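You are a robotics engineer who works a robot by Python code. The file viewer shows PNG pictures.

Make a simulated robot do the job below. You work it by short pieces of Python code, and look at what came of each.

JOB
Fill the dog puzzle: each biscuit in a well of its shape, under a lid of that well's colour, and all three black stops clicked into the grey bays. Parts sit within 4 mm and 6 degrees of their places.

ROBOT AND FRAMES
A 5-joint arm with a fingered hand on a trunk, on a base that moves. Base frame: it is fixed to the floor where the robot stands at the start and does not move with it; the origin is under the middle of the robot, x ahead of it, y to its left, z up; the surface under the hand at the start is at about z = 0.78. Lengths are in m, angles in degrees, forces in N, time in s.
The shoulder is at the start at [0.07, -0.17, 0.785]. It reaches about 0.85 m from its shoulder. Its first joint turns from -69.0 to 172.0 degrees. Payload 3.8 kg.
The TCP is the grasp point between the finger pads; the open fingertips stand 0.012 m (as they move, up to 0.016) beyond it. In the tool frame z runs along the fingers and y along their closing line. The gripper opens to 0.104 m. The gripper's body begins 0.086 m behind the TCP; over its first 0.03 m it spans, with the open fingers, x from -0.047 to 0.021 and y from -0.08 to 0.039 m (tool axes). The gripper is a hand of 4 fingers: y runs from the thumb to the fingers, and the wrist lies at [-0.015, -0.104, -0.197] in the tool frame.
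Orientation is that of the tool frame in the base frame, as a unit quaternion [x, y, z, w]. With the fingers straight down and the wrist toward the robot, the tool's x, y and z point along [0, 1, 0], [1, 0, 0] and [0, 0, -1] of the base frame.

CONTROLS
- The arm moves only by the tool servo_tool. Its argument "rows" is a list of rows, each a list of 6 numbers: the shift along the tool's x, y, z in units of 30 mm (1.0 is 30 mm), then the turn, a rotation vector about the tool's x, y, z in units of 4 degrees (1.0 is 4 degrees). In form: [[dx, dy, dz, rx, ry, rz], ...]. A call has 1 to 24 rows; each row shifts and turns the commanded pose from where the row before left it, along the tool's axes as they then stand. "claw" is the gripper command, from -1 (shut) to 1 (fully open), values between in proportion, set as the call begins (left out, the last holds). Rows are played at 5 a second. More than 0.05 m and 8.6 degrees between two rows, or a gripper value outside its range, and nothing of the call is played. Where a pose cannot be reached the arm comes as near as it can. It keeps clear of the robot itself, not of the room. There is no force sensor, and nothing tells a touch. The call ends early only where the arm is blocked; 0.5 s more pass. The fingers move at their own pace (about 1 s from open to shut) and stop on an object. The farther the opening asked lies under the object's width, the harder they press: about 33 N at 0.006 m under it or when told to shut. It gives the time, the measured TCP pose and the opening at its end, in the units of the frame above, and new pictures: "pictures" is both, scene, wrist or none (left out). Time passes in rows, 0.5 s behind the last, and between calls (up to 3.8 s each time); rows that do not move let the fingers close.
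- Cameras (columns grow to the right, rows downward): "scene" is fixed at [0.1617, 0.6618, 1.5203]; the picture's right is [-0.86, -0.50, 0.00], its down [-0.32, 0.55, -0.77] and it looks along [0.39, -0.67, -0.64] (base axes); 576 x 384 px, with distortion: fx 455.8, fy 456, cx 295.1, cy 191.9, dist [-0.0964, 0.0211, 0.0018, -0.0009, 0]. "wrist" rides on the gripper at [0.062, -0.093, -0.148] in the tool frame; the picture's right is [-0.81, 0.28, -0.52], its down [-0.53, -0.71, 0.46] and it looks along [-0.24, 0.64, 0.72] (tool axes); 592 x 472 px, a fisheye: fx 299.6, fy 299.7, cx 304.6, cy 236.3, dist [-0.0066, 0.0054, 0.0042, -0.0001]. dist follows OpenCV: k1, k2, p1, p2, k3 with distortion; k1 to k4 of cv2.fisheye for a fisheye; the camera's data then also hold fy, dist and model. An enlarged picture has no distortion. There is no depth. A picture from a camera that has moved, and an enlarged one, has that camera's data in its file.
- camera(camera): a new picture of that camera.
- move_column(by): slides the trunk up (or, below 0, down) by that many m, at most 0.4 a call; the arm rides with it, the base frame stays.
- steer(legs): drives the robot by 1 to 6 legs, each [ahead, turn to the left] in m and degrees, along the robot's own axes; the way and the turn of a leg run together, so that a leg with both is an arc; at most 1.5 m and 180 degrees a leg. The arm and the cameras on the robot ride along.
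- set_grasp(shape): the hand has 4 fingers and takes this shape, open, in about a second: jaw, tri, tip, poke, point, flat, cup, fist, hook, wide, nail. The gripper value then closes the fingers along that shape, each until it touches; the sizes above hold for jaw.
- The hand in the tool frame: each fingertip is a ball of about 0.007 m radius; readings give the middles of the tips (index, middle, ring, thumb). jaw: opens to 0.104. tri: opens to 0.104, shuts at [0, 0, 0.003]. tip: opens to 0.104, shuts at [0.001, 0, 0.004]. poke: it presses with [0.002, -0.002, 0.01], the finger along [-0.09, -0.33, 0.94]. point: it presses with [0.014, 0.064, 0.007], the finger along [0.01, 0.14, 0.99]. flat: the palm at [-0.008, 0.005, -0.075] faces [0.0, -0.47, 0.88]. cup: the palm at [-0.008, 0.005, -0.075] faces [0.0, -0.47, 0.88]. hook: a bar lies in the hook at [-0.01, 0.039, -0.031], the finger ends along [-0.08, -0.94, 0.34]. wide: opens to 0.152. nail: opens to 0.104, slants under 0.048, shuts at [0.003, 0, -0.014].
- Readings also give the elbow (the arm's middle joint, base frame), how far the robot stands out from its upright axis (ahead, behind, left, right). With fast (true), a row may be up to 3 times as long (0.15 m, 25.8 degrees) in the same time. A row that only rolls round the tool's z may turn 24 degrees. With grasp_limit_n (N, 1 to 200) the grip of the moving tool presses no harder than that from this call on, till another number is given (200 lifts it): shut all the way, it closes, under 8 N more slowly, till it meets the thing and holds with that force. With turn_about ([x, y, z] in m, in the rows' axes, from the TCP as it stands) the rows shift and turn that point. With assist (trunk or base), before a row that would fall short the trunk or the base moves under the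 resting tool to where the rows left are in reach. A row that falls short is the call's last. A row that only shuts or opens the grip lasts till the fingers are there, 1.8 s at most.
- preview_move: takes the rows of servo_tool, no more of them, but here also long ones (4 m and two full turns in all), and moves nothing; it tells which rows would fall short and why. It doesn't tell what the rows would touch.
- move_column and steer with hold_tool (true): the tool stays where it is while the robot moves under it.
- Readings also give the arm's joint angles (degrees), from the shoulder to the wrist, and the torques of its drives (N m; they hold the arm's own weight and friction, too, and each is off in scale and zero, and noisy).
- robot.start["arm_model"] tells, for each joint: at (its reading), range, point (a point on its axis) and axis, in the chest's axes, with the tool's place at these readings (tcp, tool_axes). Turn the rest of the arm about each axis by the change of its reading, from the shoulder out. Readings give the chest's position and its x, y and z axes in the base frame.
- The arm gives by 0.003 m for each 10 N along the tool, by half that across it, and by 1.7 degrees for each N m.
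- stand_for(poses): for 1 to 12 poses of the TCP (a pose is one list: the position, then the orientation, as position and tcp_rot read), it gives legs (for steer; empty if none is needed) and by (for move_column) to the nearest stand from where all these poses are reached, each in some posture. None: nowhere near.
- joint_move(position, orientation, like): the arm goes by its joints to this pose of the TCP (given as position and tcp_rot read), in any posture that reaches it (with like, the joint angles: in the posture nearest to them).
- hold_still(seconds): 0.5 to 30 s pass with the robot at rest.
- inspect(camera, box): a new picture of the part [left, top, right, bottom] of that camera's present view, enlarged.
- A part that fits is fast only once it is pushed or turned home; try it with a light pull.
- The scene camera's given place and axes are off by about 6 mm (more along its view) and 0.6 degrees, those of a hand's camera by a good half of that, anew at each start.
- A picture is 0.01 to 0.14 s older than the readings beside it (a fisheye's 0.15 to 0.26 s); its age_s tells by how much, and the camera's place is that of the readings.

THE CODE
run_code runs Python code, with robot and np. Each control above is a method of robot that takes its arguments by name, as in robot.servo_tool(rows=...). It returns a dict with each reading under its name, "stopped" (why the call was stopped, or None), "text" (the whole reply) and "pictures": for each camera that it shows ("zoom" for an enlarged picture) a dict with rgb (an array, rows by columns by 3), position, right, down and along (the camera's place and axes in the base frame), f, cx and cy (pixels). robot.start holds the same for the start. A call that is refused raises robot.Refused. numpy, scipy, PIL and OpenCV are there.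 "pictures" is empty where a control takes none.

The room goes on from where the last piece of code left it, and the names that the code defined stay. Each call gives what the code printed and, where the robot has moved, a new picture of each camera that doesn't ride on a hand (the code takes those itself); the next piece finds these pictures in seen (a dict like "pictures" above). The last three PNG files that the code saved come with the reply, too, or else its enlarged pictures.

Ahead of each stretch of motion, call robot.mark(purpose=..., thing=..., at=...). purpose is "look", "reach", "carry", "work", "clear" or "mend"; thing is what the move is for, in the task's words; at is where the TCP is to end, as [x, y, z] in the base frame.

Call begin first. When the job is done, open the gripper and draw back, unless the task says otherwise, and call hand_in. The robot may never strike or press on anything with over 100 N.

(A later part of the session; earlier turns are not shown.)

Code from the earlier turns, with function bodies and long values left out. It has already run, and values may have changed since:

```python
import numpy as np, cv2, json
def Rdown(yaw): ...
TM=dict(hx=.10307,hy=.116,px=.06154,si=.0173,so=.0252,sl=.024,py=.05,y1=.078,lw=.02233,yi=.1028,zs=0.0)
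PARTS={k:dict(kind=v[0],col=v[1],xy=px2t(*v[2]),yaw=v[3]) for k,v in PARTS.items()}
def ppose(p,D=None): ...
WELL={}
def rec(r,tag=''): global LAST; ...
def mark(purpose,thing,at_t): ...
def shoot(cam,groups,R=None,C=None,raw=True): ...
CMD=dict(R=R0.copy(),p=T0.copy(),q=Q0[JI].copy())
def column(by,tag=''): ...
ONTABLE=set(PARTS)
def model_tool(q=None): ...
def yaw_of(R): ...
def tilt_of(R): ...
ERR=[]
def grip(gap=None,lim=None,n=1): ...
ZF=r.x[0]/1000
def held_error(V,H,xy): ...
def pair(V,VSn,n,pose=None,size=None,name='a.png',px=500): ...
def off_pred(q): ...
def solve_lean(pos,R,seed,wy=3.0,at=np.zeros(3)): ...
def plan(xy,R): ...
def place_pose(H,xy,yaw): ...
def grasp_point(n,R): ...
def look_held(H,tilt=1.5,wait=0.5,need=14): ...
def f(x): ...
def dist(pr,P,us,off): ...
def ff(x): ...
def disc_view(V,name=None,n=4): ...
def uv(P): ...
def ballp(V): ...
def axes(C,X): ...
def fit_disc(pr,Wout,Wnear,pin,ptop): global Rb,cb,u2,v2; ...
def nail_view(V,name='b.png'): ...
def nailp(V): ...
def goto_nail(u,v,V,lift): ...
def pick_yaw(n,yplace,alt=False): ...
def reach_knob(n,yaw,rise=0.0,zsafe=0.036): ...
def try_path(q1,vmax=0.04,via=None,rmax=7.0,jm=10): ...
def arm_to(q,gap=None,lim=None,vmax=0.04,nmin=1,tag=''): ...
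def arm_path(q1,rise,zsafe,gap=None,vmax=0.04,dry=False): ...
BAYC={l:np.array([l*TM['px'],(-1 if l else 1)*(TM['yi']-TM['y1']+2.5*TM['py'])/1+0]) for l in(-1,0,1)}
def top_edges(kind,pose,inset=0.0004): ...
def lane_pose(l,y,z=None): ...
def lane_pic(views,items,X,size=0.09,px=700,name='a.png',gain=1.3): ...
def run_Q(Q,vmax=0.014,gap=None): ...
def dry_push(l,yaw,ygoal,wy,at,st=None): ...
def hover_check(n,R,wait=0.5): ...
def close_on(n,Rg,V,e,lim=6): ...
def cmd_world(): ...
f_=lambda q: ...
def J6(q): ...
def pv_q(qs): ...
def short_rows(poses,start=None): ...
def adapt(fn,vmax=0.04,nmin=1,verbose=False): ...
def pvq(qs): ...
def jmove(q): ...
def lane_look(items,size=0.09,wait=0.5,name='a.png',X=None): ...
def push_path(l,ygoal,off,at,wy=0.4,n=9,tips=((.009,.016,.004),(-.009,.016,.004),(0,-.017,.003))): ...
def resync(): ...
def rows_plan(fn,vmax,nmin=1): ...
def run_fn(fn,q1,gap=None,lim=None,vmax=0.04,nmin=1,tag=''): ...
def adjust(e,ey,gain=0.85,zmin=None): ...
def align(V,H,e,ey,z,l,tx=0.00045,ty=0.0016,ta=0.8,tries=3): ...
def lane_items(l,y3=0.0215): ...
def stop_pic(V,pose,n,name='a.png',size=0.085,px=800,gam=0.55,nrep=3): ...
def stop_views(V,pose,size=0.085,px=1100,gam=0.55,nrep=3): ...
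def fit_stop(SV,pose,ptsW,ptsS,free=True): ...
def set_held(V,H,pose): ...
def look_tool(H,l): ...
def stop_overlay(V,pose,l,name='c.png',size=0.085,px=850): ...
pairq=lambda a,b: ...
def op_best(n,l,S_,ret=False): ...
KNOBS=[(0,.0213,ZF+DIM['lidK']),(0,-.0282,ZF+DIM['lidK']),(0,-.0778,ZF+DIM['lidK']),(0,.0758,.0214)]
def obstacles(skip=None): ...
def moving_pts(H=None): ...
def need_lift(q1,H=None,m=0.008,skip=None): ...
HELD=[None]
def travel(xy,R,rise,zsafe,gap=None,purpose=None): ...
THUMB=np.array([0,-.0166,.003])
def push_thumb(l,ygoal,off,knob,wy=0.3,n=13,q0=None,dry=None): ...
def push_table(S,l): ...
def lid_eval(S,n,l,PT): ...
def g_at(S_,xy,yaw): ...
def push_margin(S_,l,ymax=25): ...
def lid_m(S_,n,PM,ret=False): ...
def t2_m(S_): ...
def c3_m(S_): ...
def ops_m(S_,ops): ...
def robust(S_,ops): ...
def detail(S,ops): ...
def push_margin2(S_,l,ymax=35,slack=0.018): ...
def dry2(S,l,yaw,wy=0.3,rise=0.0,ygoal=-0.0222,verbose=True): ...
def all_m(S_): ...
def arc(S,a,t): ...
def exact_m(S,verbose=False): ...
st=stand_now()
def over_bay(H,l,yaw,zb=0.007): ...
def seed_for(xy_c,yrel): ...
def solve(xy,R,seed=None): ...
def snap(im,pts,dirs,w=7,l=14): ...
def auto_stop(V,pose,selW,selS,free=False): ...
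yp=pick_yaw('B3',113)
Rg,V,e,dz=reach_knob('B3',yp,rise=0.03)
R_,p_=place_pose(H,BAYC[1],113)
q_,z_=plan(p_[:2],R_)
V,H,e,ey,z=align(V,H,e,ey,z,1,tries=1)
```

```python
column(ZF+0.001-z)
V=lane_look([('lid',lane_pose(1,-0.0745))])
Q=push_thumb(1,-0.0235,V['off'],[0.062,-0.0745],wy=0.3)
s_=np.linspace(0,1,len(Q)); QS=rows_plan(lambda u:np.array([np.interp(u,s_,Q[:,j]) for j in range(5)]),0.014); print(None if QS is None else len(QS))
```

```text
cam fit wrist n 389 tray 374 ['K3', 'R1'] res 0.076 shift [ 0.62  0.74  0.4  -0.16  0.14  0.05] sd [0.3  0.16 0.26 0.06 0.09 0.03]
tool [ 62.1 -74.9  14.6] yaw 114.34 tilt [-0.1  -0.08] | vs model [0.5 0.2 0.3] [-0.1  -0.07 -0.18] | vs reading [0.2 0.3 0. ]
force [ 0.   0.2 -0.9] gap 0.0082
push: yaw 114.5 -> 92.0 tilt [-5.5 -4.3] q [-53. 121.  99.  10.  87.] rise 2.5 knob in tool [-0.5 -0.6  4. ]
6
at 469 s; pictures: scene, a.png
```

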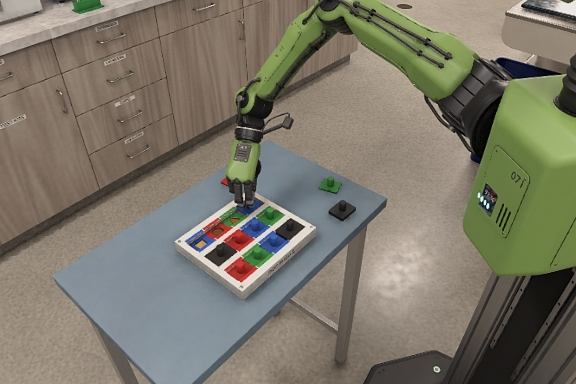

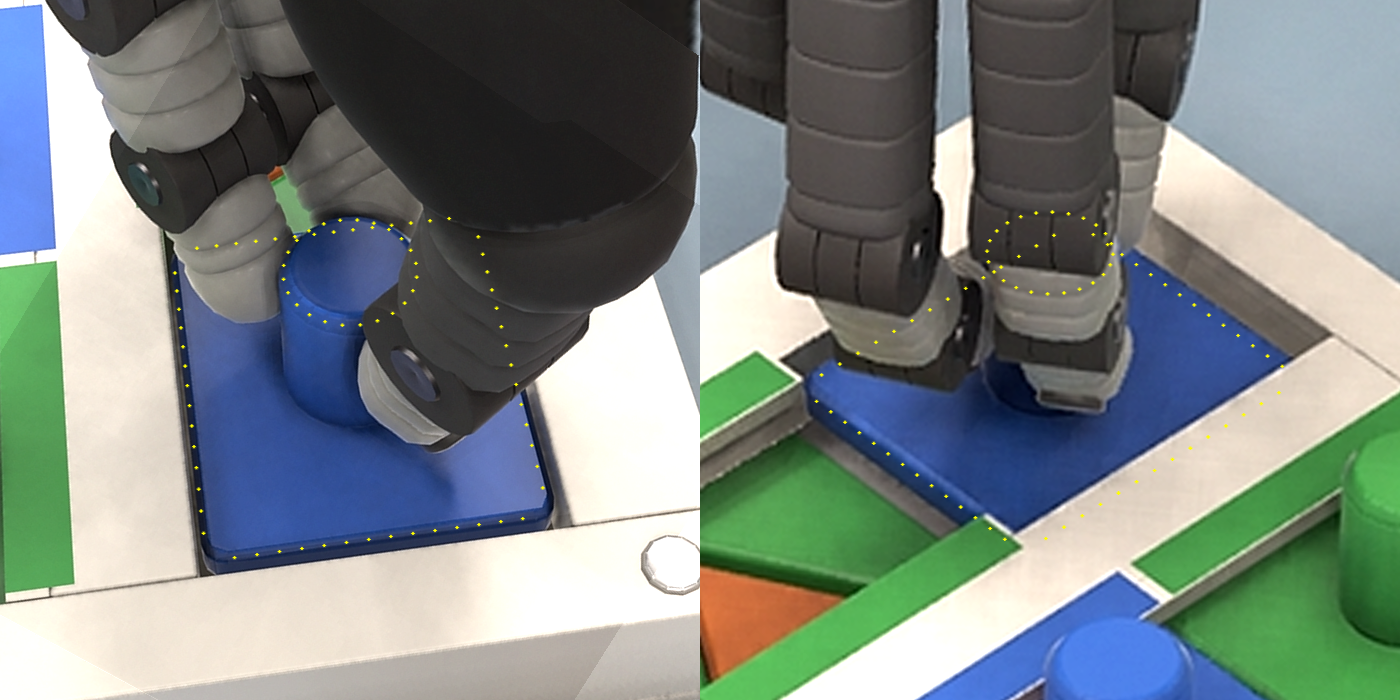

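```python
mark('work','blue lid',model_tool(Q[-1])[1])
grip(0.017); HELD[0]=None; run_Q(Q)
V=lane_look([('lid',lane_pose(1,-0.0225))],size=0.13); print(LAST['fingertips'], 'thumb',np.round((V['pt']+V['Rt']@np.array(LAST['fingertips'][3]))*1000,1))
```

```text
grip: t 470.7 gap 0.0171 tips [[0.0091, 0.0156, 0.005], [-0.0091, 0.0152, 0.0039], [-0.0246, -0.0067, -0.0575], [0.0001, -0.0168, 0.0026]] None
cam fit wrist n 515 tray 504 ['R1'] res 0.051 shift [-0.22 -0.61 -1.1   0.1   0.1  -0.18] sd [0.25 0.2  0.17 0.07 0.07 0.02]
tool [ 61.3 -22.8  15.9] yaw 91.85 tilt [-5.49 -4.12] | vs model [ 0.6 -0.1  0.8] [ 0.04  0.21 -0.13] | vs reading [-0.2 -0.6 -1.1]
force [ 0.3  1.4 -2.2] gap 0.0161
[[0.0091, 0.0156, 0.005], [-0.0091, 0.0152, 0.0039], [-0.0253, -0.007, -0.0548], [0.0001, -0.0168, 0.0026]] thumb [ 61.9 -39.8  15. ]
at 473 s; pictures: scene, a.png
```

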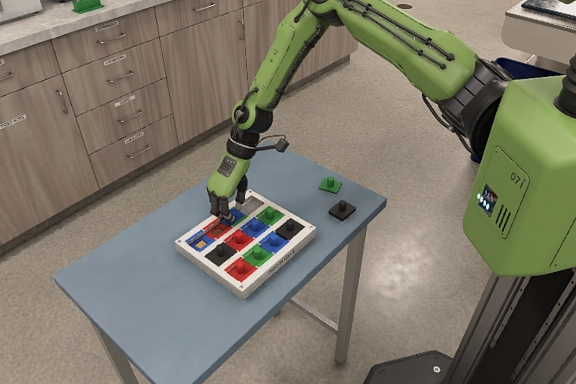

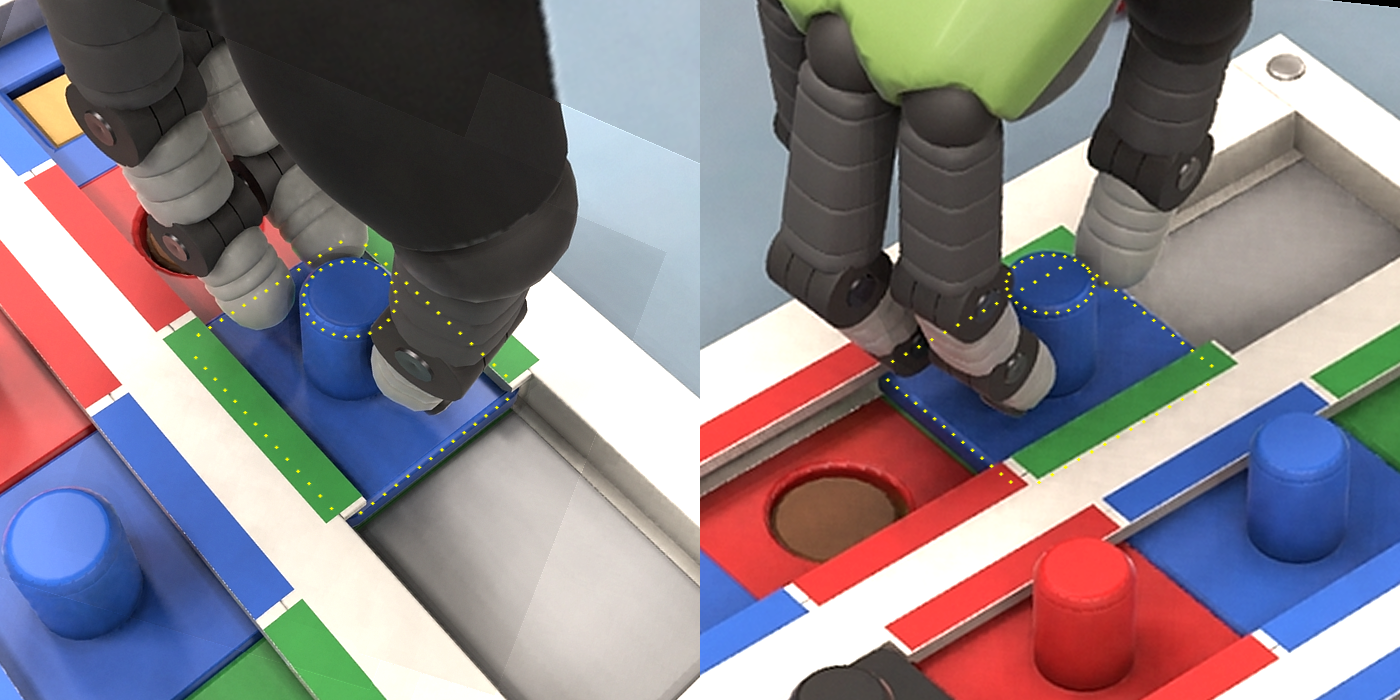

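```python
PARTS['B3']['lane']=1; KNOBS.append((0.062,-0.0225,0.0165))
yp=pick_yaw('R1',117); q_,z_=plan(grasp_point('R1',Rdown(yp)),Rdown(yp)); print(yp,np.round(q_),z_,need_lift(q_))
mark('clear','blue lid',model_tool()[1]+[0,0,.025])
Rg,V,e,dz=reach_knob('R1',yp,rise=0.023)
pair(V,shoot('scene',[(V['pt'],96)],raw=False),'R1',ppose(PARTS['R1']))
```

```text
34.18232423507345 [-59. 109.  86.  -9. 125.] -0.02764308368280325 0.03194628719238819
grip: t 473.5 gap 0.0219 tips [[0.0092, 0.0202, 0.0054], [-0.0088, 0.0193, 0.003], [-0.0253, -0.007, -0.0548], [0.0003, -0.0193, 0.0038]] None
cam fit wrist n 296 tray 296 [] res 0.024 shift [-0.39  0.25 -0.72  0.17 -0.04 -0.07] sd [0.55 0.25 0.27 0.08 0.16 0.03]
tool [ 180.9 -132.9   35.5] yaw 34.23 tilt [0.11 0.11] | vs model [-0.2  0.9 -0.7] [0.11 0.12 0.05] | vs reading [-0.3  0.6 -0.6]
   R1 wrist [67] moved [ 0.09 -0.14 -0.03] res 0.07
to go [ 0.1 -0.7] in tool axes [-0.7 -0.3]
cam fit wrist n 225 tray 240 [] res 0.035 shift [-0.7   0.72 -1.75 -0.07 -0.2  -0.18] sd [0.52 0.18 0.25 0.07 0.19 0.03]
tool [ 181.  -133.4   -3. ] yaw 34.22 tilt [-0.19  0.1 ] | vs model [-0.2  0.3  0.3] [-0.19  0.1   0.04] | vs reading [-0.2  0.2 -1.4]
   R1 wrist [54] moved [ 0.24 -0.1  -0.18] res 0.01
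to go [ 0.2 -0.1] in tool axes [-0.2  0.1]
dz -1.0 [[0.0092, 0.0202, 0.0054], [-0.0088, 0.0193, 0.003], [-0.0253, -0.007, -0.0548], [0.0003, -0.0193, 0.0038]]
at 478 s; pictures: scene, a.png
```

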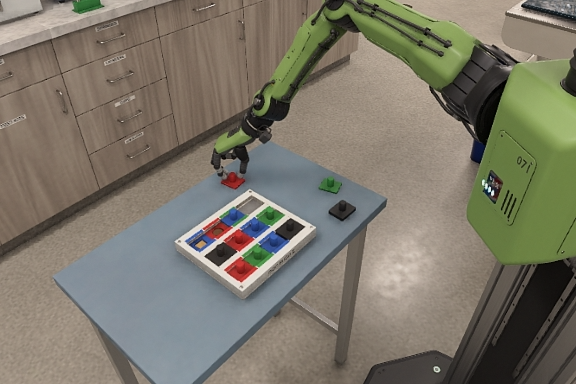

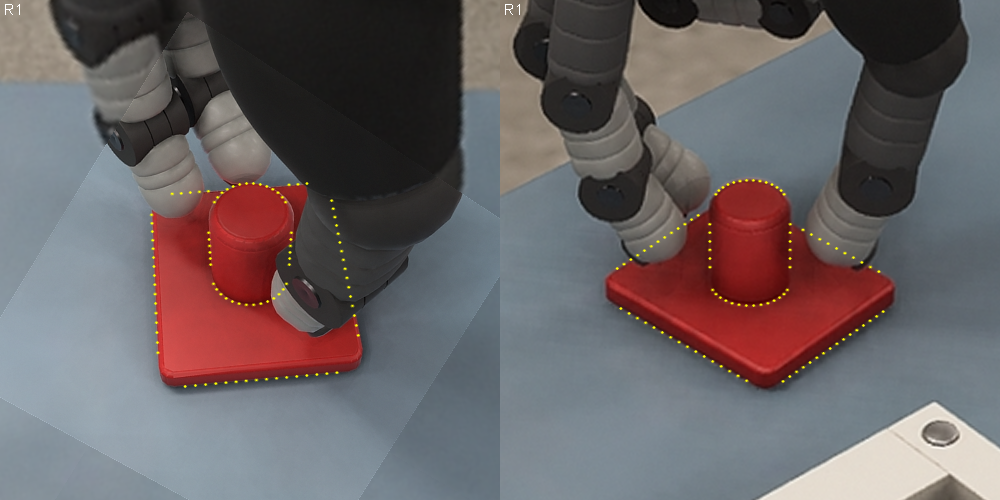

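```python
V,H=close_on('R1',Rg,V,e,lim=6); HELD[0]=H
R_,p_=place_pose(H,BAYC[1],117); q_,z_=plan(p_[:2],R_); print('place yaw',yaw_of(R_),'q',np.round(q_),'z',z_,'p',p_,'need',need_lift(q_,H))
assert 105<yaw_of(R_)<126 and np.linalg.norm(H['t'][:2])<0.003 and abs(H['R'][2,2])>np.cos(np.radians(3))
V,H,e,ey,z=over_bay(H,1,117,zb=0.005)
V,H,e,ey,z=align(V,H,e,ey,z,1,tries=1); HELD[0]=H; print(np.round(CMD['q'],1),LAST['finger_gap'])
```

```text
grip: t 479.6 gap 0.0079 tips [[0.0085, 0.0129, 0.0052], [-0.0085, 0.0129, 0.0026], [-0.0251, -0.0071, -0.0584], [-0.0008, -0.0128, 0.0024]] None
cam fit wrist n 225 tray 240 [] res 0.034 shift [-0.78  0.93 -1.58 -0.15 -0.16 -0.17] sd [0.54 0.19 0.25 0.08 0.2  0.03]
tool [ 180.9 -133.4   -2.9] yaw 34.22 tilt [-0.17  0.09] | vs model [-0.3  0.3  0.4] [-0.17  0.1   0.04] | vs reading [-0.4  0.2 -1.3]
gap 0.0088 [[0.0091, 0.0126, 0.0039], [-0.0088, 0.0127, 0.0027], [-0.0008, -0.0128, 0.0024]]
held R1 n [48, 57] good 103 res 0.032 t [-0.27  2.28 24.63] change [-0.24  1.01  0.05  0.14 -0.18 -1.42] sd [0.12 0.17 0.18 0.54 0.54 0.34]
place yaw 115.79329584600657 q [-54. 114.  85.  40.  62.] z 0.03861701565717881 p [ 0.0628 -0.0779  0.0246] need 0.030662979205964894
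yaw 115.8
cam fit wrist n 377 tray 376 ['K3'] res 0.065 shift [ 0.77  0.13 -0.96 -0.02  0.02 -0.04] sd [0.32 0.18 0.28 0.06 0.09 0.03]
tool [ 62.9 -77.9  29.3] yaw 115.75 tilt [-0.24 -0.05] | vs model [ 0.1 -0.  -0.4] [-0.24 -0.05 -0.04] | vs reading [ 0.8  0.1 -1. ]
held R1 n [44, 44] good 85 res 0.027 t [-0.04  1.97 24.67] change [ 0.22 -0.32  0.03 -0.23 -1.6   2.42] sd [0.11 0.13 0.13 0.49 0.46 0.38]
part [ 62.07 -76.25   4.62] to go [-0.01  0.55] yaw 2.46 tilt [-1.5 -0.7]
cam fit wrist n 364 tray 376 ['K3'] res 0.060 shift [ 2.02 -0.18 -1.05 -0.03  0.04  0.1 ] sd [0.32 0.19 0.28 0.05 0.09 0.03]
tool [ 63.5 -77.2  33.4] yaw 118.22 tilt [-0.21 -0.14] | vs model [0.8 0.3 0.3] [-0.22 -0.13 -0.02] | vs reading [ 1.7 -0.2 -1.1]
held R1 n [44, 44] good 84 res 0.026 t [-0.33  2.05 24.92] change [-0.28  0.08  0.25  0.09 -0.27 -0.66] sd [0.1  0.13 0.12 0.48 0.45 0.37]
part [ 62.88 -75.31   8.46] to go [-0.82 -0.38] yaw -0.68 tilt [-1.8 -0.9]
[-54.6 114.8  84.5  42.3  60.9] 0.0078
at 486 s; pictures: scene, a.png
```

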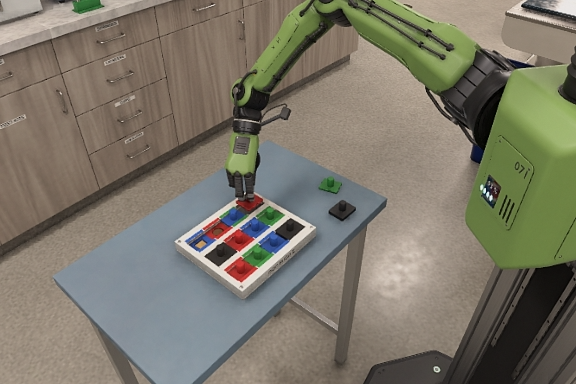

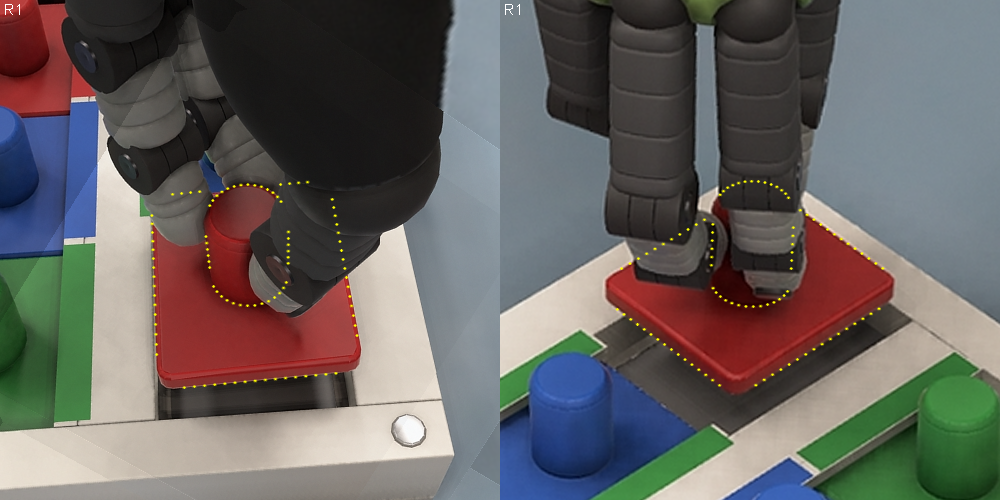

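```python
adjust([-0.00055,-0.0002],-0.6,gain=1); V,H=look_held(H); HELD[0]=H; e,ey,z=held_error(V,H,BAYC[1])
```

```text
cam fit wrist n 366 tray 367 ['K3'] res 0.049 shift [-0.03 -0.05 -0.99  0.08  0.16 -0.08] sd [0.31 0.17 0.26 0.05 0.09 0.03]
tool [ 62.  -76.9  31.1] yaw 117.68 tilt [0.19 0.19] | vs model [-0.2  0.8 -0.6] [0.18 0.21 0.04] | vs reading [-0.3  0.1 -0.9]
held R1 n [44, 44] good 86 res 0.027 t [-0.31  1.95 24.75] change [ 0.02 -0.09 -0.17 -0.05 -0.03  0.04] sd [0.1  0.12 0.12 0.46 0.44 0.36]
part [ 61.31 -74.95   6.39] to go [ 0.75 -0.74] yaw -0.10 tilt [-1.5 -1.3]
at 487 s; pictures: scene, a.png
```

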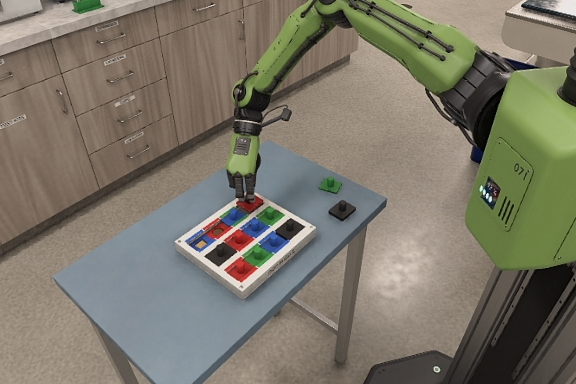

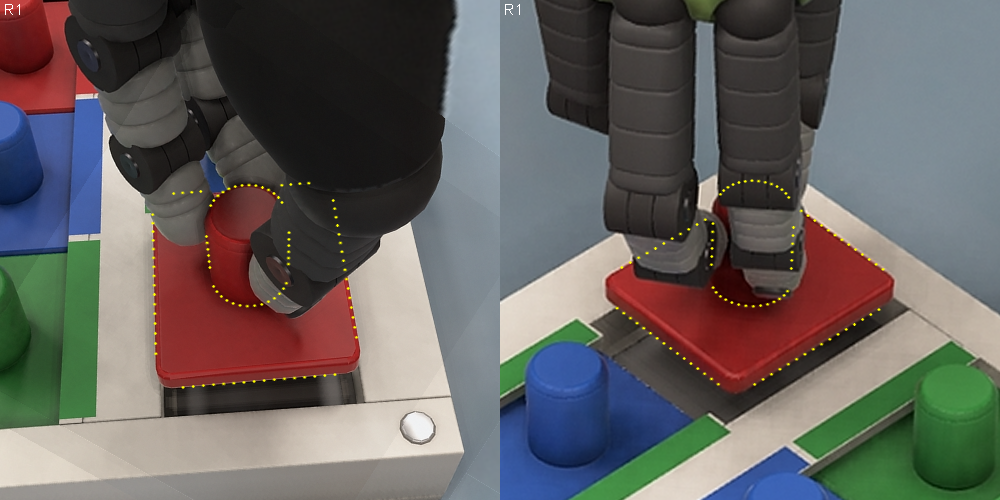

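```python
def push_thumb(l,ygoal,off,knob,wy=0.3,n=13,q0=None,zmin=0.008):
    """the thumb goes round behind the knob and pushes it toward +Y"""
    Rm,pm=model_tool(q0); t0=pm+Rm@THUMB; k0=np.r_[knob,0]-off; k0[2]=t0[2]; k0[0]=l*TM['px']-off[0]; d0=(k0-t0)[:2]; r0=np.linalg.norm(d0); a0=np.arctan2(d0[1],d0[0])
    Q=[CMD['q'].copy() if q0 is None else q0]; Rg=Rdown(yaw_of(Rm)); dz=0; tips=np.array([(.009,.016,.004),(-.009,.016,.004),(0,-.017,.003)])
    for s in np.linspace(0,1,n)[1:]:
        w=min(1,s*2.5); a=a0+(np.pi/2-a0)*w; r=r0+(.0158-r0)*w; k=k0.copy(); k[1]+=(ygoal-off[1]-k0[1])*s; p=k-r*np.array([np.cos(a),np.sin(a),0])
        for _ in range(2):
            q=solve_lean(p+[0,0,dz],Rg,Q[-1],wy=wy,at=THUMB); Rq,pq=model_tool(q); dz+=max(0,zmin-((tips@Rq.T+pq)[:,2].min()+off[2]))
        Q.append(q)
    Q=np.array(Q); R1,pe=model_tool(Q[-1]); kt=R1.T@(k-pe)
    print('push: yaw %.1f -> %.1f'%(yaw_of(Rm),yaw_of(R1)),'tilt',np.round(tilt_of(R1),1),'q',np.round(Q[-1]),'rise %.1f'%(dz*1000),'thumb z %.1f'%((t0[2]+off[2]+dz)*1000),'knob in tool',np.round(kt*1000,1)); return Q
column(ZF+0.001-z)
V=lane_look([('lid',lane_pose(1,-0.075))])
Q=push_thumb(1,-0.0235,np.r_[0.0005,0.0,V['off'][2]],[0.062,-0.075],wy=0.3)
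s_=np.linspace(0,1,len(Q)); QS=rows_plan(lambda u:np.array([np.interp(u,s_,Q[:,j]) for j in range(5)]),0.014); print(None if QS is None else len(QS))
```

```text
cam fit wrist n 338 tray 351 ['K3'] res 0.062 shift [ 0.42  1.17  0.18 -0.19  0.1   0.03] sd [0.33 0.18 0.29 0.06 0.1  0.03]
tool [ 61.9 -77.2  14.8] yaw 117.67 tilt [0.13 0.2 ] | vs model [-0.4  0.5 -1.1] [0.13 0.22 0.03] | vs reading [ 0.1  0.7 -0.2]
force [ 1.1  1.7 -1.5] gap 0.0076
push: yaw 117.6 -> 95.1 tilt [-5.6 -5. ] q [-53. 121.  99.  11.  84.] rise 1.4 thumb z 13.2 knob in tool [-1.4 -0.8  2.9]
6
at 489 s; pictures: scene, a.png
```

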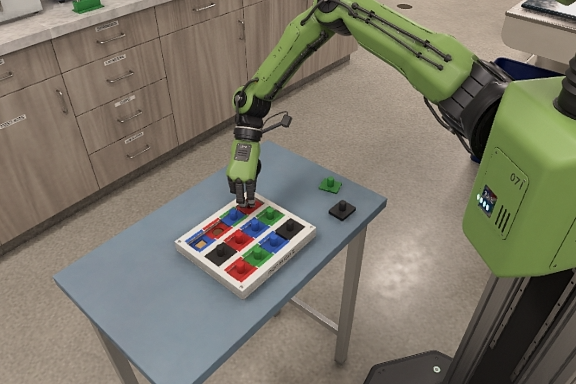

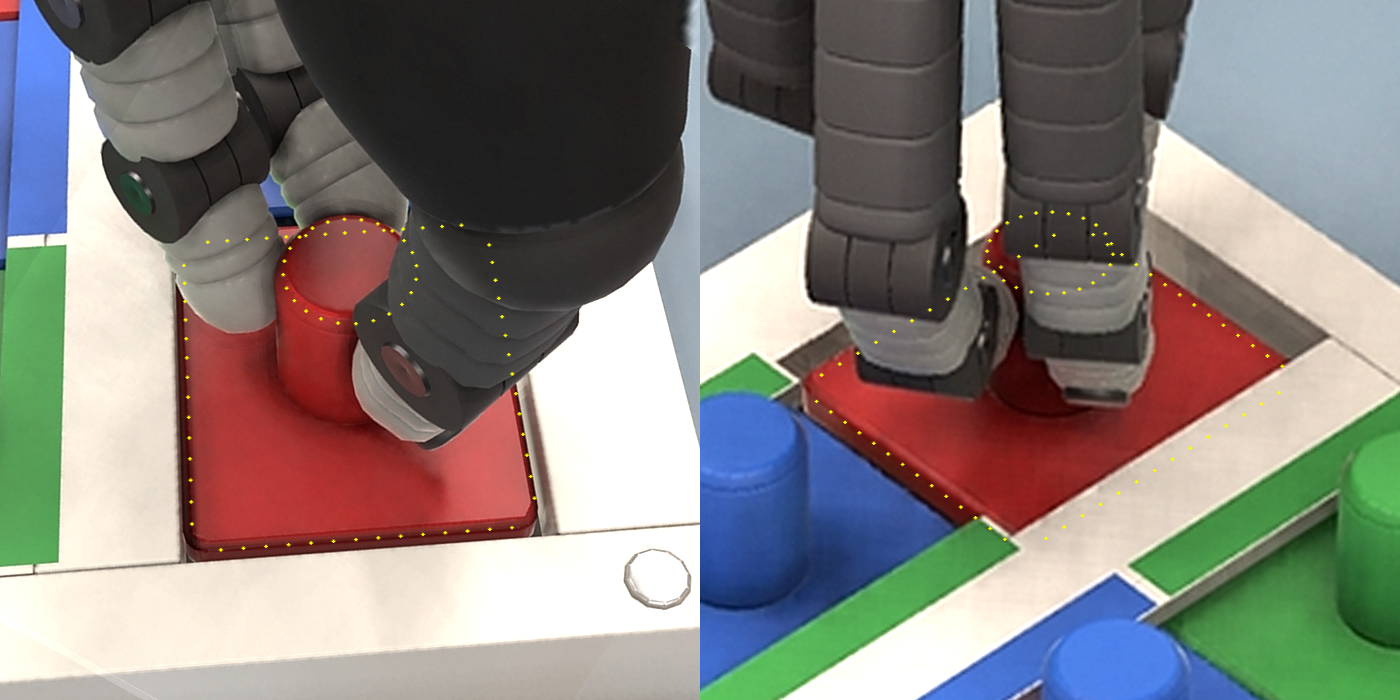

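```python
Q=push_thumb(1,-0.0232,np.r_[0.0005,0.0,-0.0002],[0.062,-0.075],wy=0.3)
mark('work','red lid',model_tool(Q[-1])[1])
grip(0.017); HELD[0]=None; run_Q(Q)
V=lane_look([('lid',lane_pose(1,-0.0222)),('lid',lane_pose(1,-0.0222+0.04954))],size=0.15); print(LAST['fingertips'], 'thumb',np.round((V['pt']+V['Rt']@np.array(LAST['fingertips'][3]))*1000,1))
```

```text
push: yaw 117.6 -> 94.4 tilt [-6. -5.] q [-53. 122.  99.  11.  85.] rise 0.7 thumb z 13.4 knob in tool [-1.3 -0.9  2.1]
grip: t 489.8 gap 0.018 tips [[0.0088, 0.0155, 0.0042], [-0.0083, 0.0155, 0.0045], [-0.0248, -0.0075, -0.0585], [0.0003, -0.0169, 0.0032]] None
cam fit wrist n 489 tray 505 [] res 0.054 shift [-0.46 -0.13  0.16  0.05 -0.14 -0.07] sd [0.23 0.21 0.18 0.07 0.07 0.02]
tool [ 59.5 -21.9  14. ] yaw 94.42 tilt [-5.95 -5.01] | vs model [-0.5  0.4 -0.7] [ 0.01 -0.04 -0.01] | vs reading [ 0.  -0.1  0.4]
force [ 0.1  2.4 -2.5] gap 0.0182
[[0.0088, 0.0155, 0.0042], [-0.0083, 0.0155, 0.0045], [-0.0255, -0.0077, -0.055], [0.0003, -0.0169, 0.0032]] thumb [ 60.8 -39.   12.7]
at 492 s; pictures: scene, a.png
```

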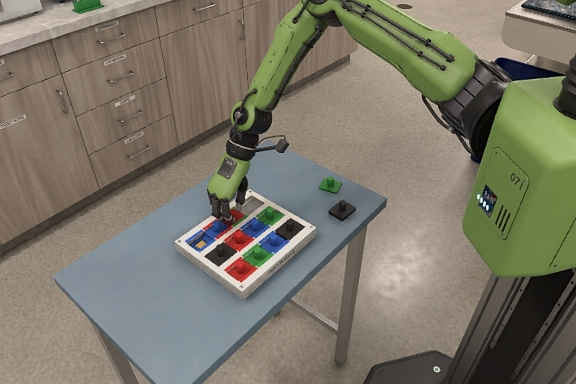

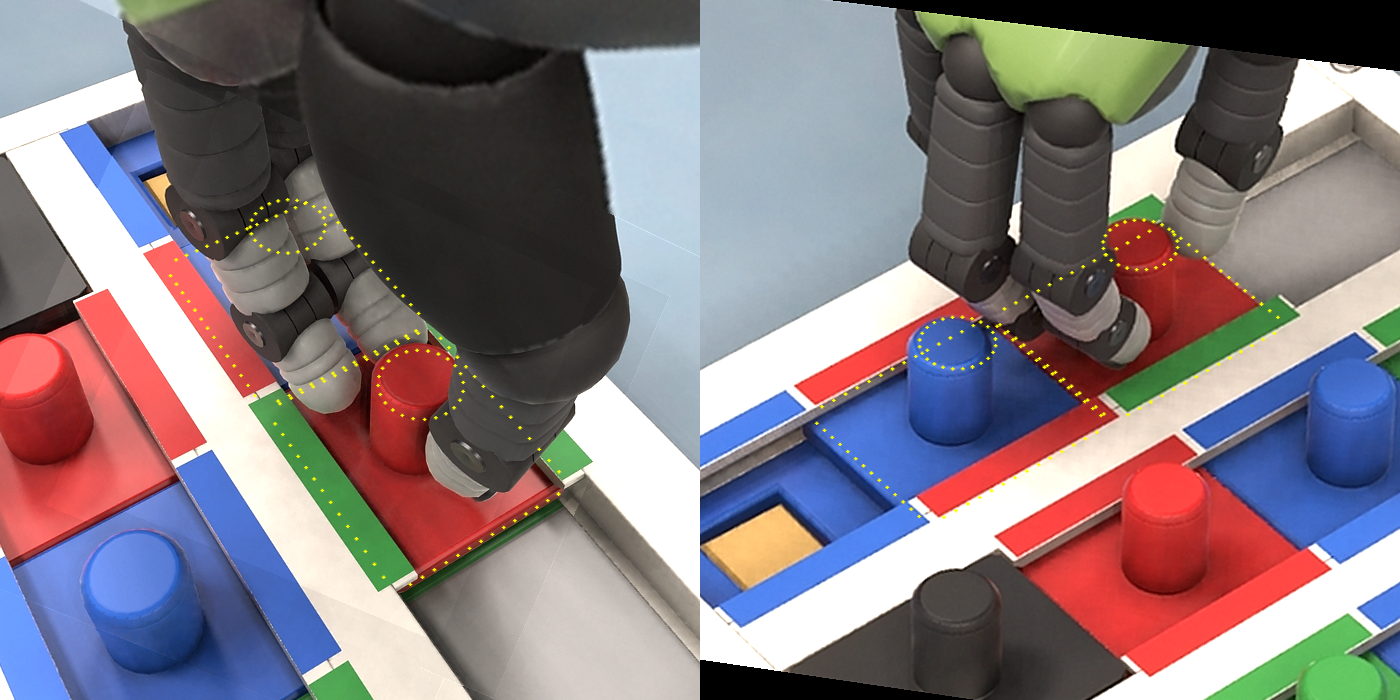

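```python
PARTS['R1']['lane']=1; KNOBS[-1]=(0.062,0.0282,0.0165); KNOBS.append((0.062,-0.0213,0.0165))
yp=pick_yaw('G3',116); q_,z_=plan(grasp_point('G3',Rdown(yp)),Rdown(yp)); print(yp,np.round(q_),z_,need_lift(q_),LAST['trunk travel left (down, up)'])
assert 0.036-z_<LAST['trunk travel left (down, up)'][1]-0.01
mark('clear','red lid',model_tool()[1]+[0,0,.025])
Rg,V,e,dz=reach_knob('G3',yp,rise=0.023)
pair(V,shoot('scene',[(V['pt'],96)],raw=False),'G3',ppose(PARTS['G3']))
```

```text
42.666023259319445 [-48.  51.  85.  -4.  60.] -0.22184245151334542 0.23248266296784442 [-0.632, 0.308]
grip: t 492.6 gap 0.0253 tips [[0.0084, 0.0189, 0.0038], [-0.0084, 0.0188, 0.0039], [-0.0255, -0.0077, -0.055], [-0.0008, -0.0201, 0.0038]] None
cam fit wrist n 460 tray 547 ['K3'] res 0.068 shift [-0.37 -0.17 -1.68  0.08 -0.18  0.09] sd [0.22 0.24 0.35 0.05 0.04 0.03]
tool [ -23.4 -281.9   35.5] yaw 42.76 tilt [ 0.12 -0.07] | vs model [ 0.4  0.2 -0.5] [ 0.12 -0.07  0.09] | vs reading [ 0.1  0.2 -1.3]
   G3 wrist [68] moved [ 0.08 -0.16  0.33] res 0.06
to go [-0.4 -0.3] in tool axes [ 0.  -0.4]
cam fit wrist n 407 tray 486 ['K3'] res 0.071 shift [ 0.05  0.04 -1.13 -0.07 -0.15  0.06] sd [0.27 0.27 0.36 0.05 0.04 0.05]
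tool [ -23.5 -281.5   -3.8] yaw 42.73 tilt [ 0.08 -0.08] | vs model [ 0.4  0.6 -0.3] [ 0.08 -0.08  0.06] | vs reading [ 0.4 -0.  -0.9]
   G3 wrist [43] moved [0.04 0.09 0.07] res 0.01
to go [-0.3 -0.4] in tool axes [-0.1 -0.5]
dz -0.2 [[0.0097, 0.0204, 0.0036], [-0.0084, 0.0188, 0.0039], [-0.0255, -0.0077, -0.055], [-0.0008, -0.0201, 0.0038]]
at 501 s; pictures: scene, a.png
```

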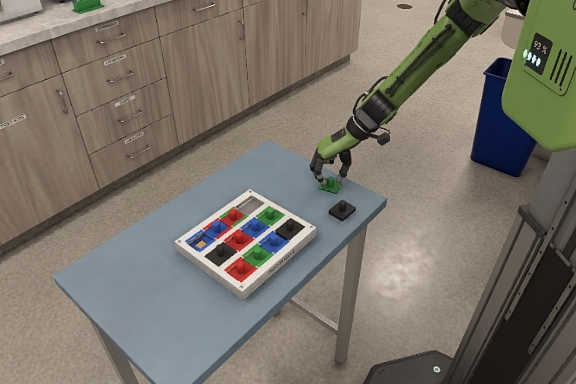

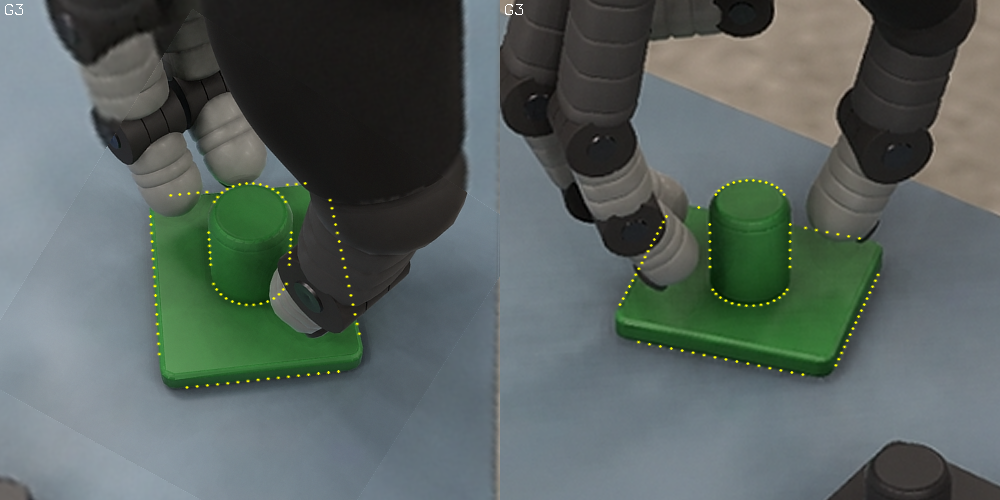

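```python
def off_mean():
    E=[e for e in ERR if np.abs(e['q']-CMD['q']).max()<10 and abs(e['off'][2])<0.0015]
    return np.mean([e['off'] for e in E]+[off_pred(CMD['q'])],0)
def adjust_m(V,e,ey,k=0.8):
    adjust(np.array(e)+k*(V['off']-off_mean())[:2],ey,gain=1)
V,H=close_on('G3',Rg,V,e,lim=6); HELD[0]=H
R_,p_=place_pose(H,BAYC[1],116); q_,z_=plan(p_[:2],R_); print('place yaw',yaw_of(R_),'q',np.round(q_),'z',z_,'p',p_,'need',need_lift(q_,H))
assert 105<yaw_of(R_)<126 and np.linalg.norm(H['t'][:2])<0.003 and abs(H['R'][2,2])>np.cos(np.radians(3))
V,H,e,ey,z=over_bay(H,1,116,zb=0.005); print(off_mean())
```

```text
grip: t 502.5 gap 0.0135 tips [[0.0087, 0.0122, 0.004], [-0.0084, 0.011, 0.0041], [-0.0249, -0.0072, -0.0576], [-0.0005, -0.015, 0.0018]] None
cam fit wrist n 398 tray 487 ['K3'] res 0.068 shift [-0.28  0.24 -0.85 -0.09 -0.16  0.04] sd [0.25 0.26 0.34 0.05 0.04 0.05]
tool [ -23.8 -281.4   -3.7] yaw 42.71 tilt [ 0.06 -0.09] | vs model [ 0.1  0.7 -0.2] [ 0.06 -0.09  0.05] | vs reading [ 0.1  0.1 -0.6]
gap 0.0116 [[0.0087, 0.0122, 0.004], [-0.0084, 0.011, 0.0041], [-0.0002, -0.0144, 0.0028]]
held G3 n [47, 63] good 107 res 0.058 t [ 0.7   0.11 23.75] change [ 0.79 -0.5  -0.05 -0.26 -0.02  1.69] sd [0.11 0.15 0.18 0.45 0.53 0.37]
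place yaw 117.65863252988117 q [-54. 115.  85.  42.  61.] z 0.23625405694421947 p [ 0.0627 -0.0755  0.0237] need -0.014573367875126295
yaw 117.7
cam fit wrist n 381 tray 375 ['K3'] res 0.055 shift [ 0.54  1.04 -1.12 -0.21  0.08 -0.03] sd [0.31 0.18 0.25 0.05 0.09 0.03]
tool [ 63.2 -76.1  28.6] yaw 117.62 tilt [-0.1  -0.25] | vs model [ 0.6 -0.5 -0.3] [-0.1  -0.24 -0.04] | vs reading [ 0.4  0.5 -1.5]
held G3 n [48, 44] good 84 res 0.043 t [ 0.53  0.22 23.67] change [-0.17  0.11 -0.08  0.63  1.05 -1.56] sd [0.14 0.14 0.13 0.53 0.49 0.42]
part [ 62.76 -76.16   4.98] to go [-0.7   0.46] yaw -1.52 tilt [0.5 1. ]
[ 0.0004  0.0001 -0.0002]
at 511 s; pictures: scene, a.png
```

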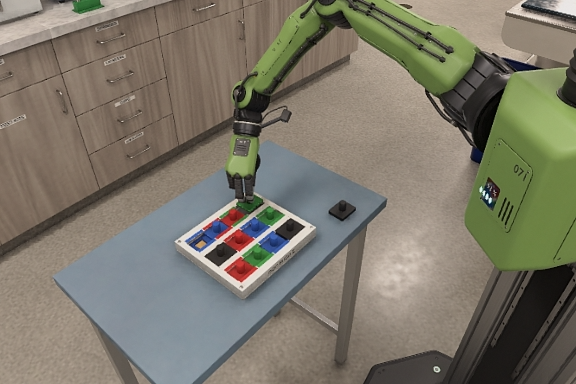

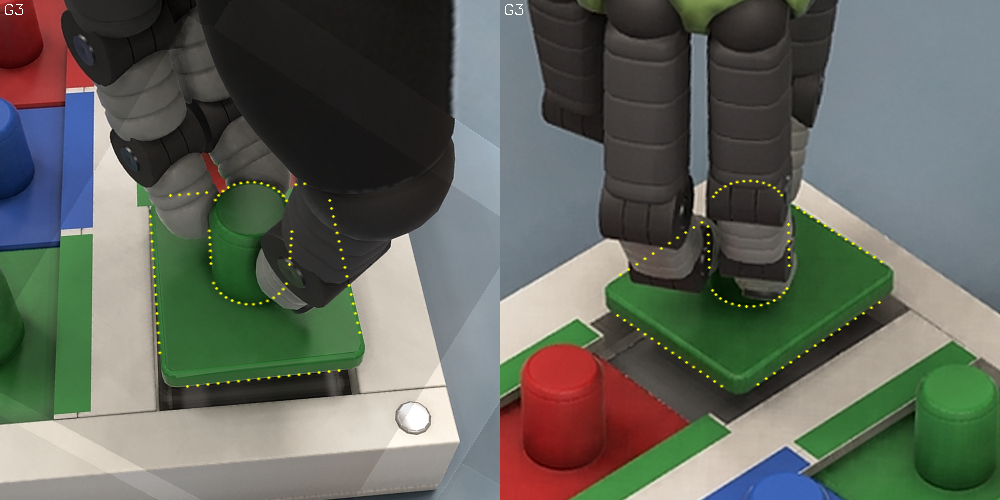

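```python
adjust_m(V,e,ey); V,H=look_held(H); HELD[0]=H; e,ey,z=held_error(V,H,BAYC[1])
```

```text
cam fit wrist n 373 tray 378 ['K3'] res 0.068 shift [ 0.84  0.65 -0.49  0.01  0.22 -0.01] sd [0.36 0.18 0.29 0.06 0.1  0.03]
tool [ 62.5 -75.7  25.9] yaw 116.13 tilt [0.26 0.18] | vs model [ 0.4 -0.1 -0.7] [ 0.26  0.19 -0.01] | vs reading [ 0.3  0.7 -0.5]
held G3 n [50, 45] good 81 res 0.052 t [ 0.43  0.28 23.81] change [-0.1   0.06  0.14 -0.13  0.14 -0.21] sd [0.15 0.15 0.15 0.59 0.52 0.45]
part [ 61.91 -75.51   2.07] to go [ 0.16 -0.18] yaw -0.24 tilt [1.1 0.6]
at 512 s; pictures: scene, a.png
```

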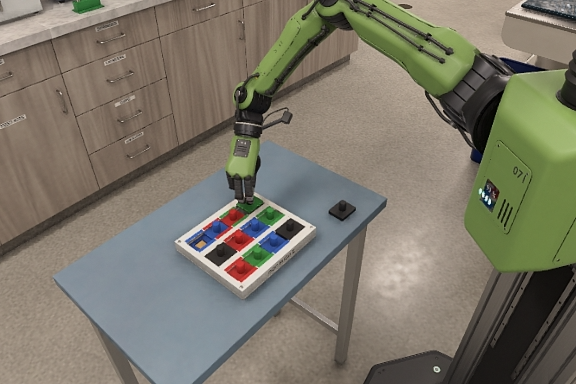

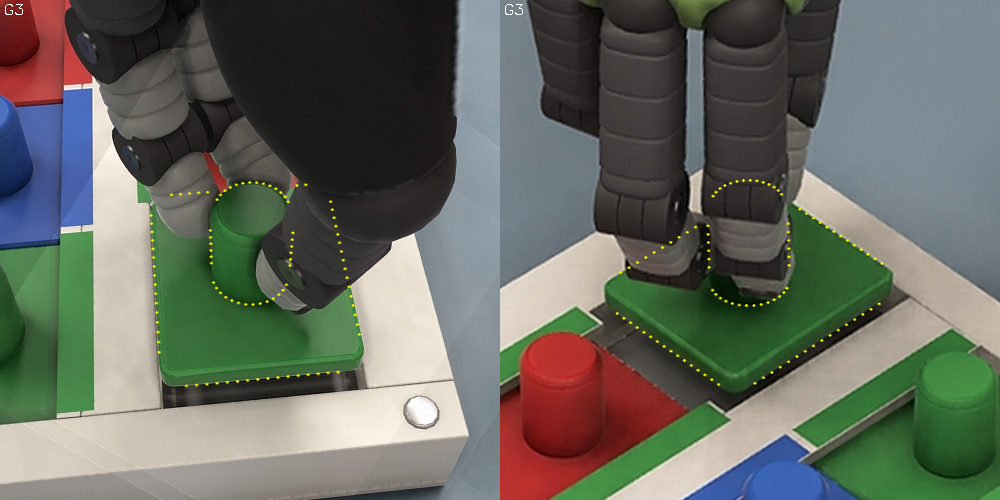

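```python
column(ZF+0.001-z)
V=lane_look([('lid',lane_pose(1,-0.0755))])
Q=push_thumb(1,-0.0229,np.r_[0.0002,0.0001,-0.0002],[0.062,-0.0755],wy=0.3)
s_=np.linspace(0,1,len(Q)); QS=rows_plan(lambda u:np.array([np.interp(u,s_,Q[:,j]) for j in range(5)]),0.014); print(None if QS is None else len(QS))
```

```text
cam fit wrist n 355 tray 367 ['K3'] res 0.063 shift [ 1.63  0.26 -0.31 -0.01  0.31  0.03] sd [0.34 0.15 0.31 0.05 0.1  0.04]
tool [ 62.7 -75.8  14.5] yaw 116.17 tilt [0.14 0.24] | vs model [ 0.6 -0.2 -0.6] [0.13 0.25 0.03] | vs reading [ 0.8  0.2 -0.4]
force [-0.2  0.6 -0.7] gap 0.0122
push: yaw 116.1 -> 93.2 tilt [-5.7 -4.6] q [-53. 121.  99.  10.  86.] rise 1.3 thumb z 13.1 knob in tool [-0.9 -0.8  2.7]
6
at 514 s; pictures: scene, a.png
```

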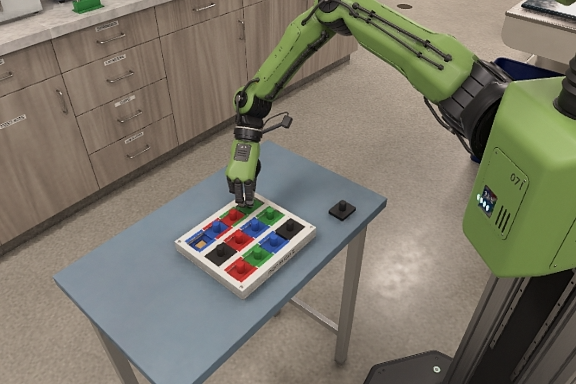

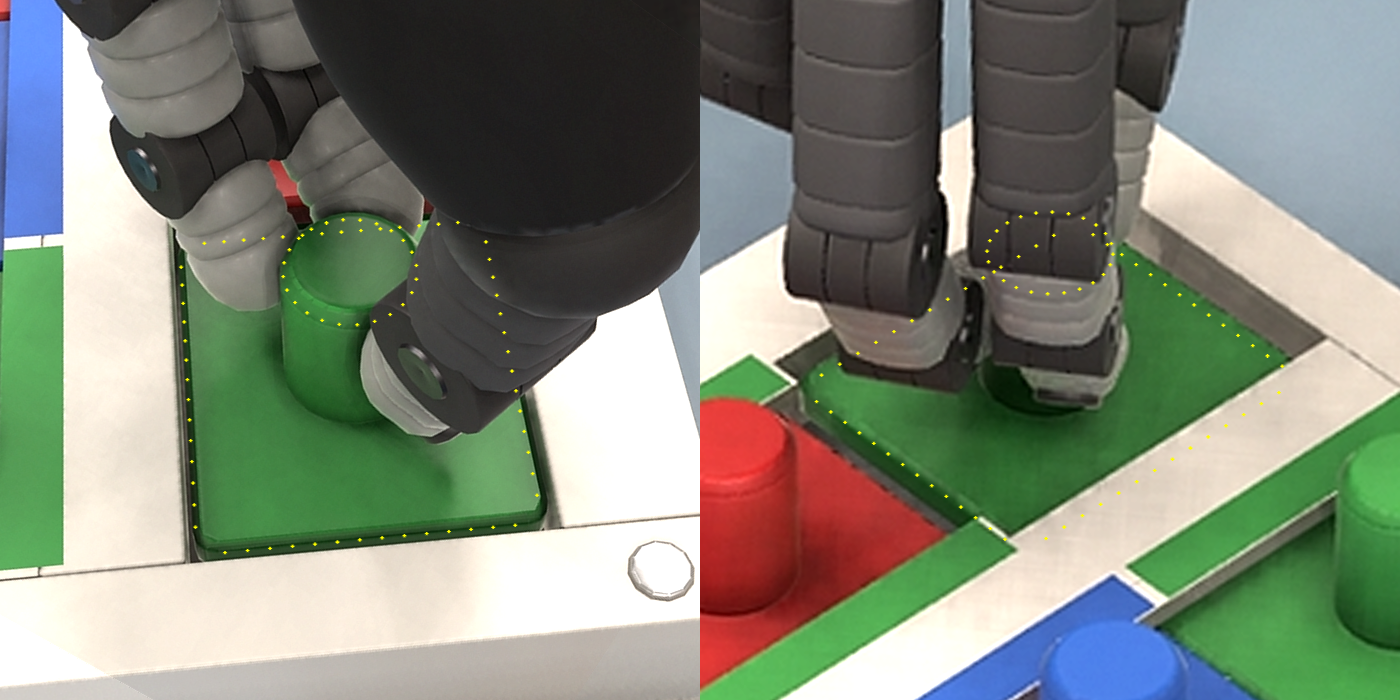

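```python
mark('work','green lid',model_tool(Q[-1])[1])
grip(0.017); HELD[0]=None; run_Q(Q)
V=lane_look([('lid',lane_pose(1,-0.0214+i*0.04954)) for i in range(3)],size=0.18); print(LAST['fingertips'], 'thumb',np.round((V['pt']+V['Rt']@np.array(LAST['fingertips'][3]))*1000,1))
VSn=shoot('scene',[(np.array([[.062,y,0] for y in(-.05,0,.05,.1)]),130)],raw=False)
lane_pic([VSn],[('lid',lane_pose(1,-0.0214+i*0.04954)) for i in range(3)],np.array([.062,.03,0]),0.17,px=1100,name='b.png')
```

```text
grip: t 514.9 gap 0.0154 tips [[0.008, 0.0143, 0.004], [-0.009, 0.014, 0.0037], [-0.0248, -0.0063, -0.0621], [0.0, -0.0156, 0.0028]] None
cam fit wrist n 503 tray 506 [] res 0.052 shift [ 0.2  -1.32 -0.03  0.08 -0.02 -0.07] sd [0.26 0.21 0.19 0.07 0.08 0.02]
tool [ 59.9 -22.8  14.2] yaw 93.32 tilt [-5.41 -4.66] | vs model [-0.8 -0.7 -0.4] [0.3  0.01 0.12] | vs reading [ 0.3 -1.2  0.1]
force [-0.  -5.3  3. ] gap 0.0165
[[0.0075, 0.0157, 0.0038], [-0.0088, 0.0157, 0.0034], [-0.025, -0.0076, -0.0568], [-0.0011, -0.0162, 0.0028]] thumb [ 62.2 -39.   13.1]
at 517 s; pictures: scene, a.png, b.png
```

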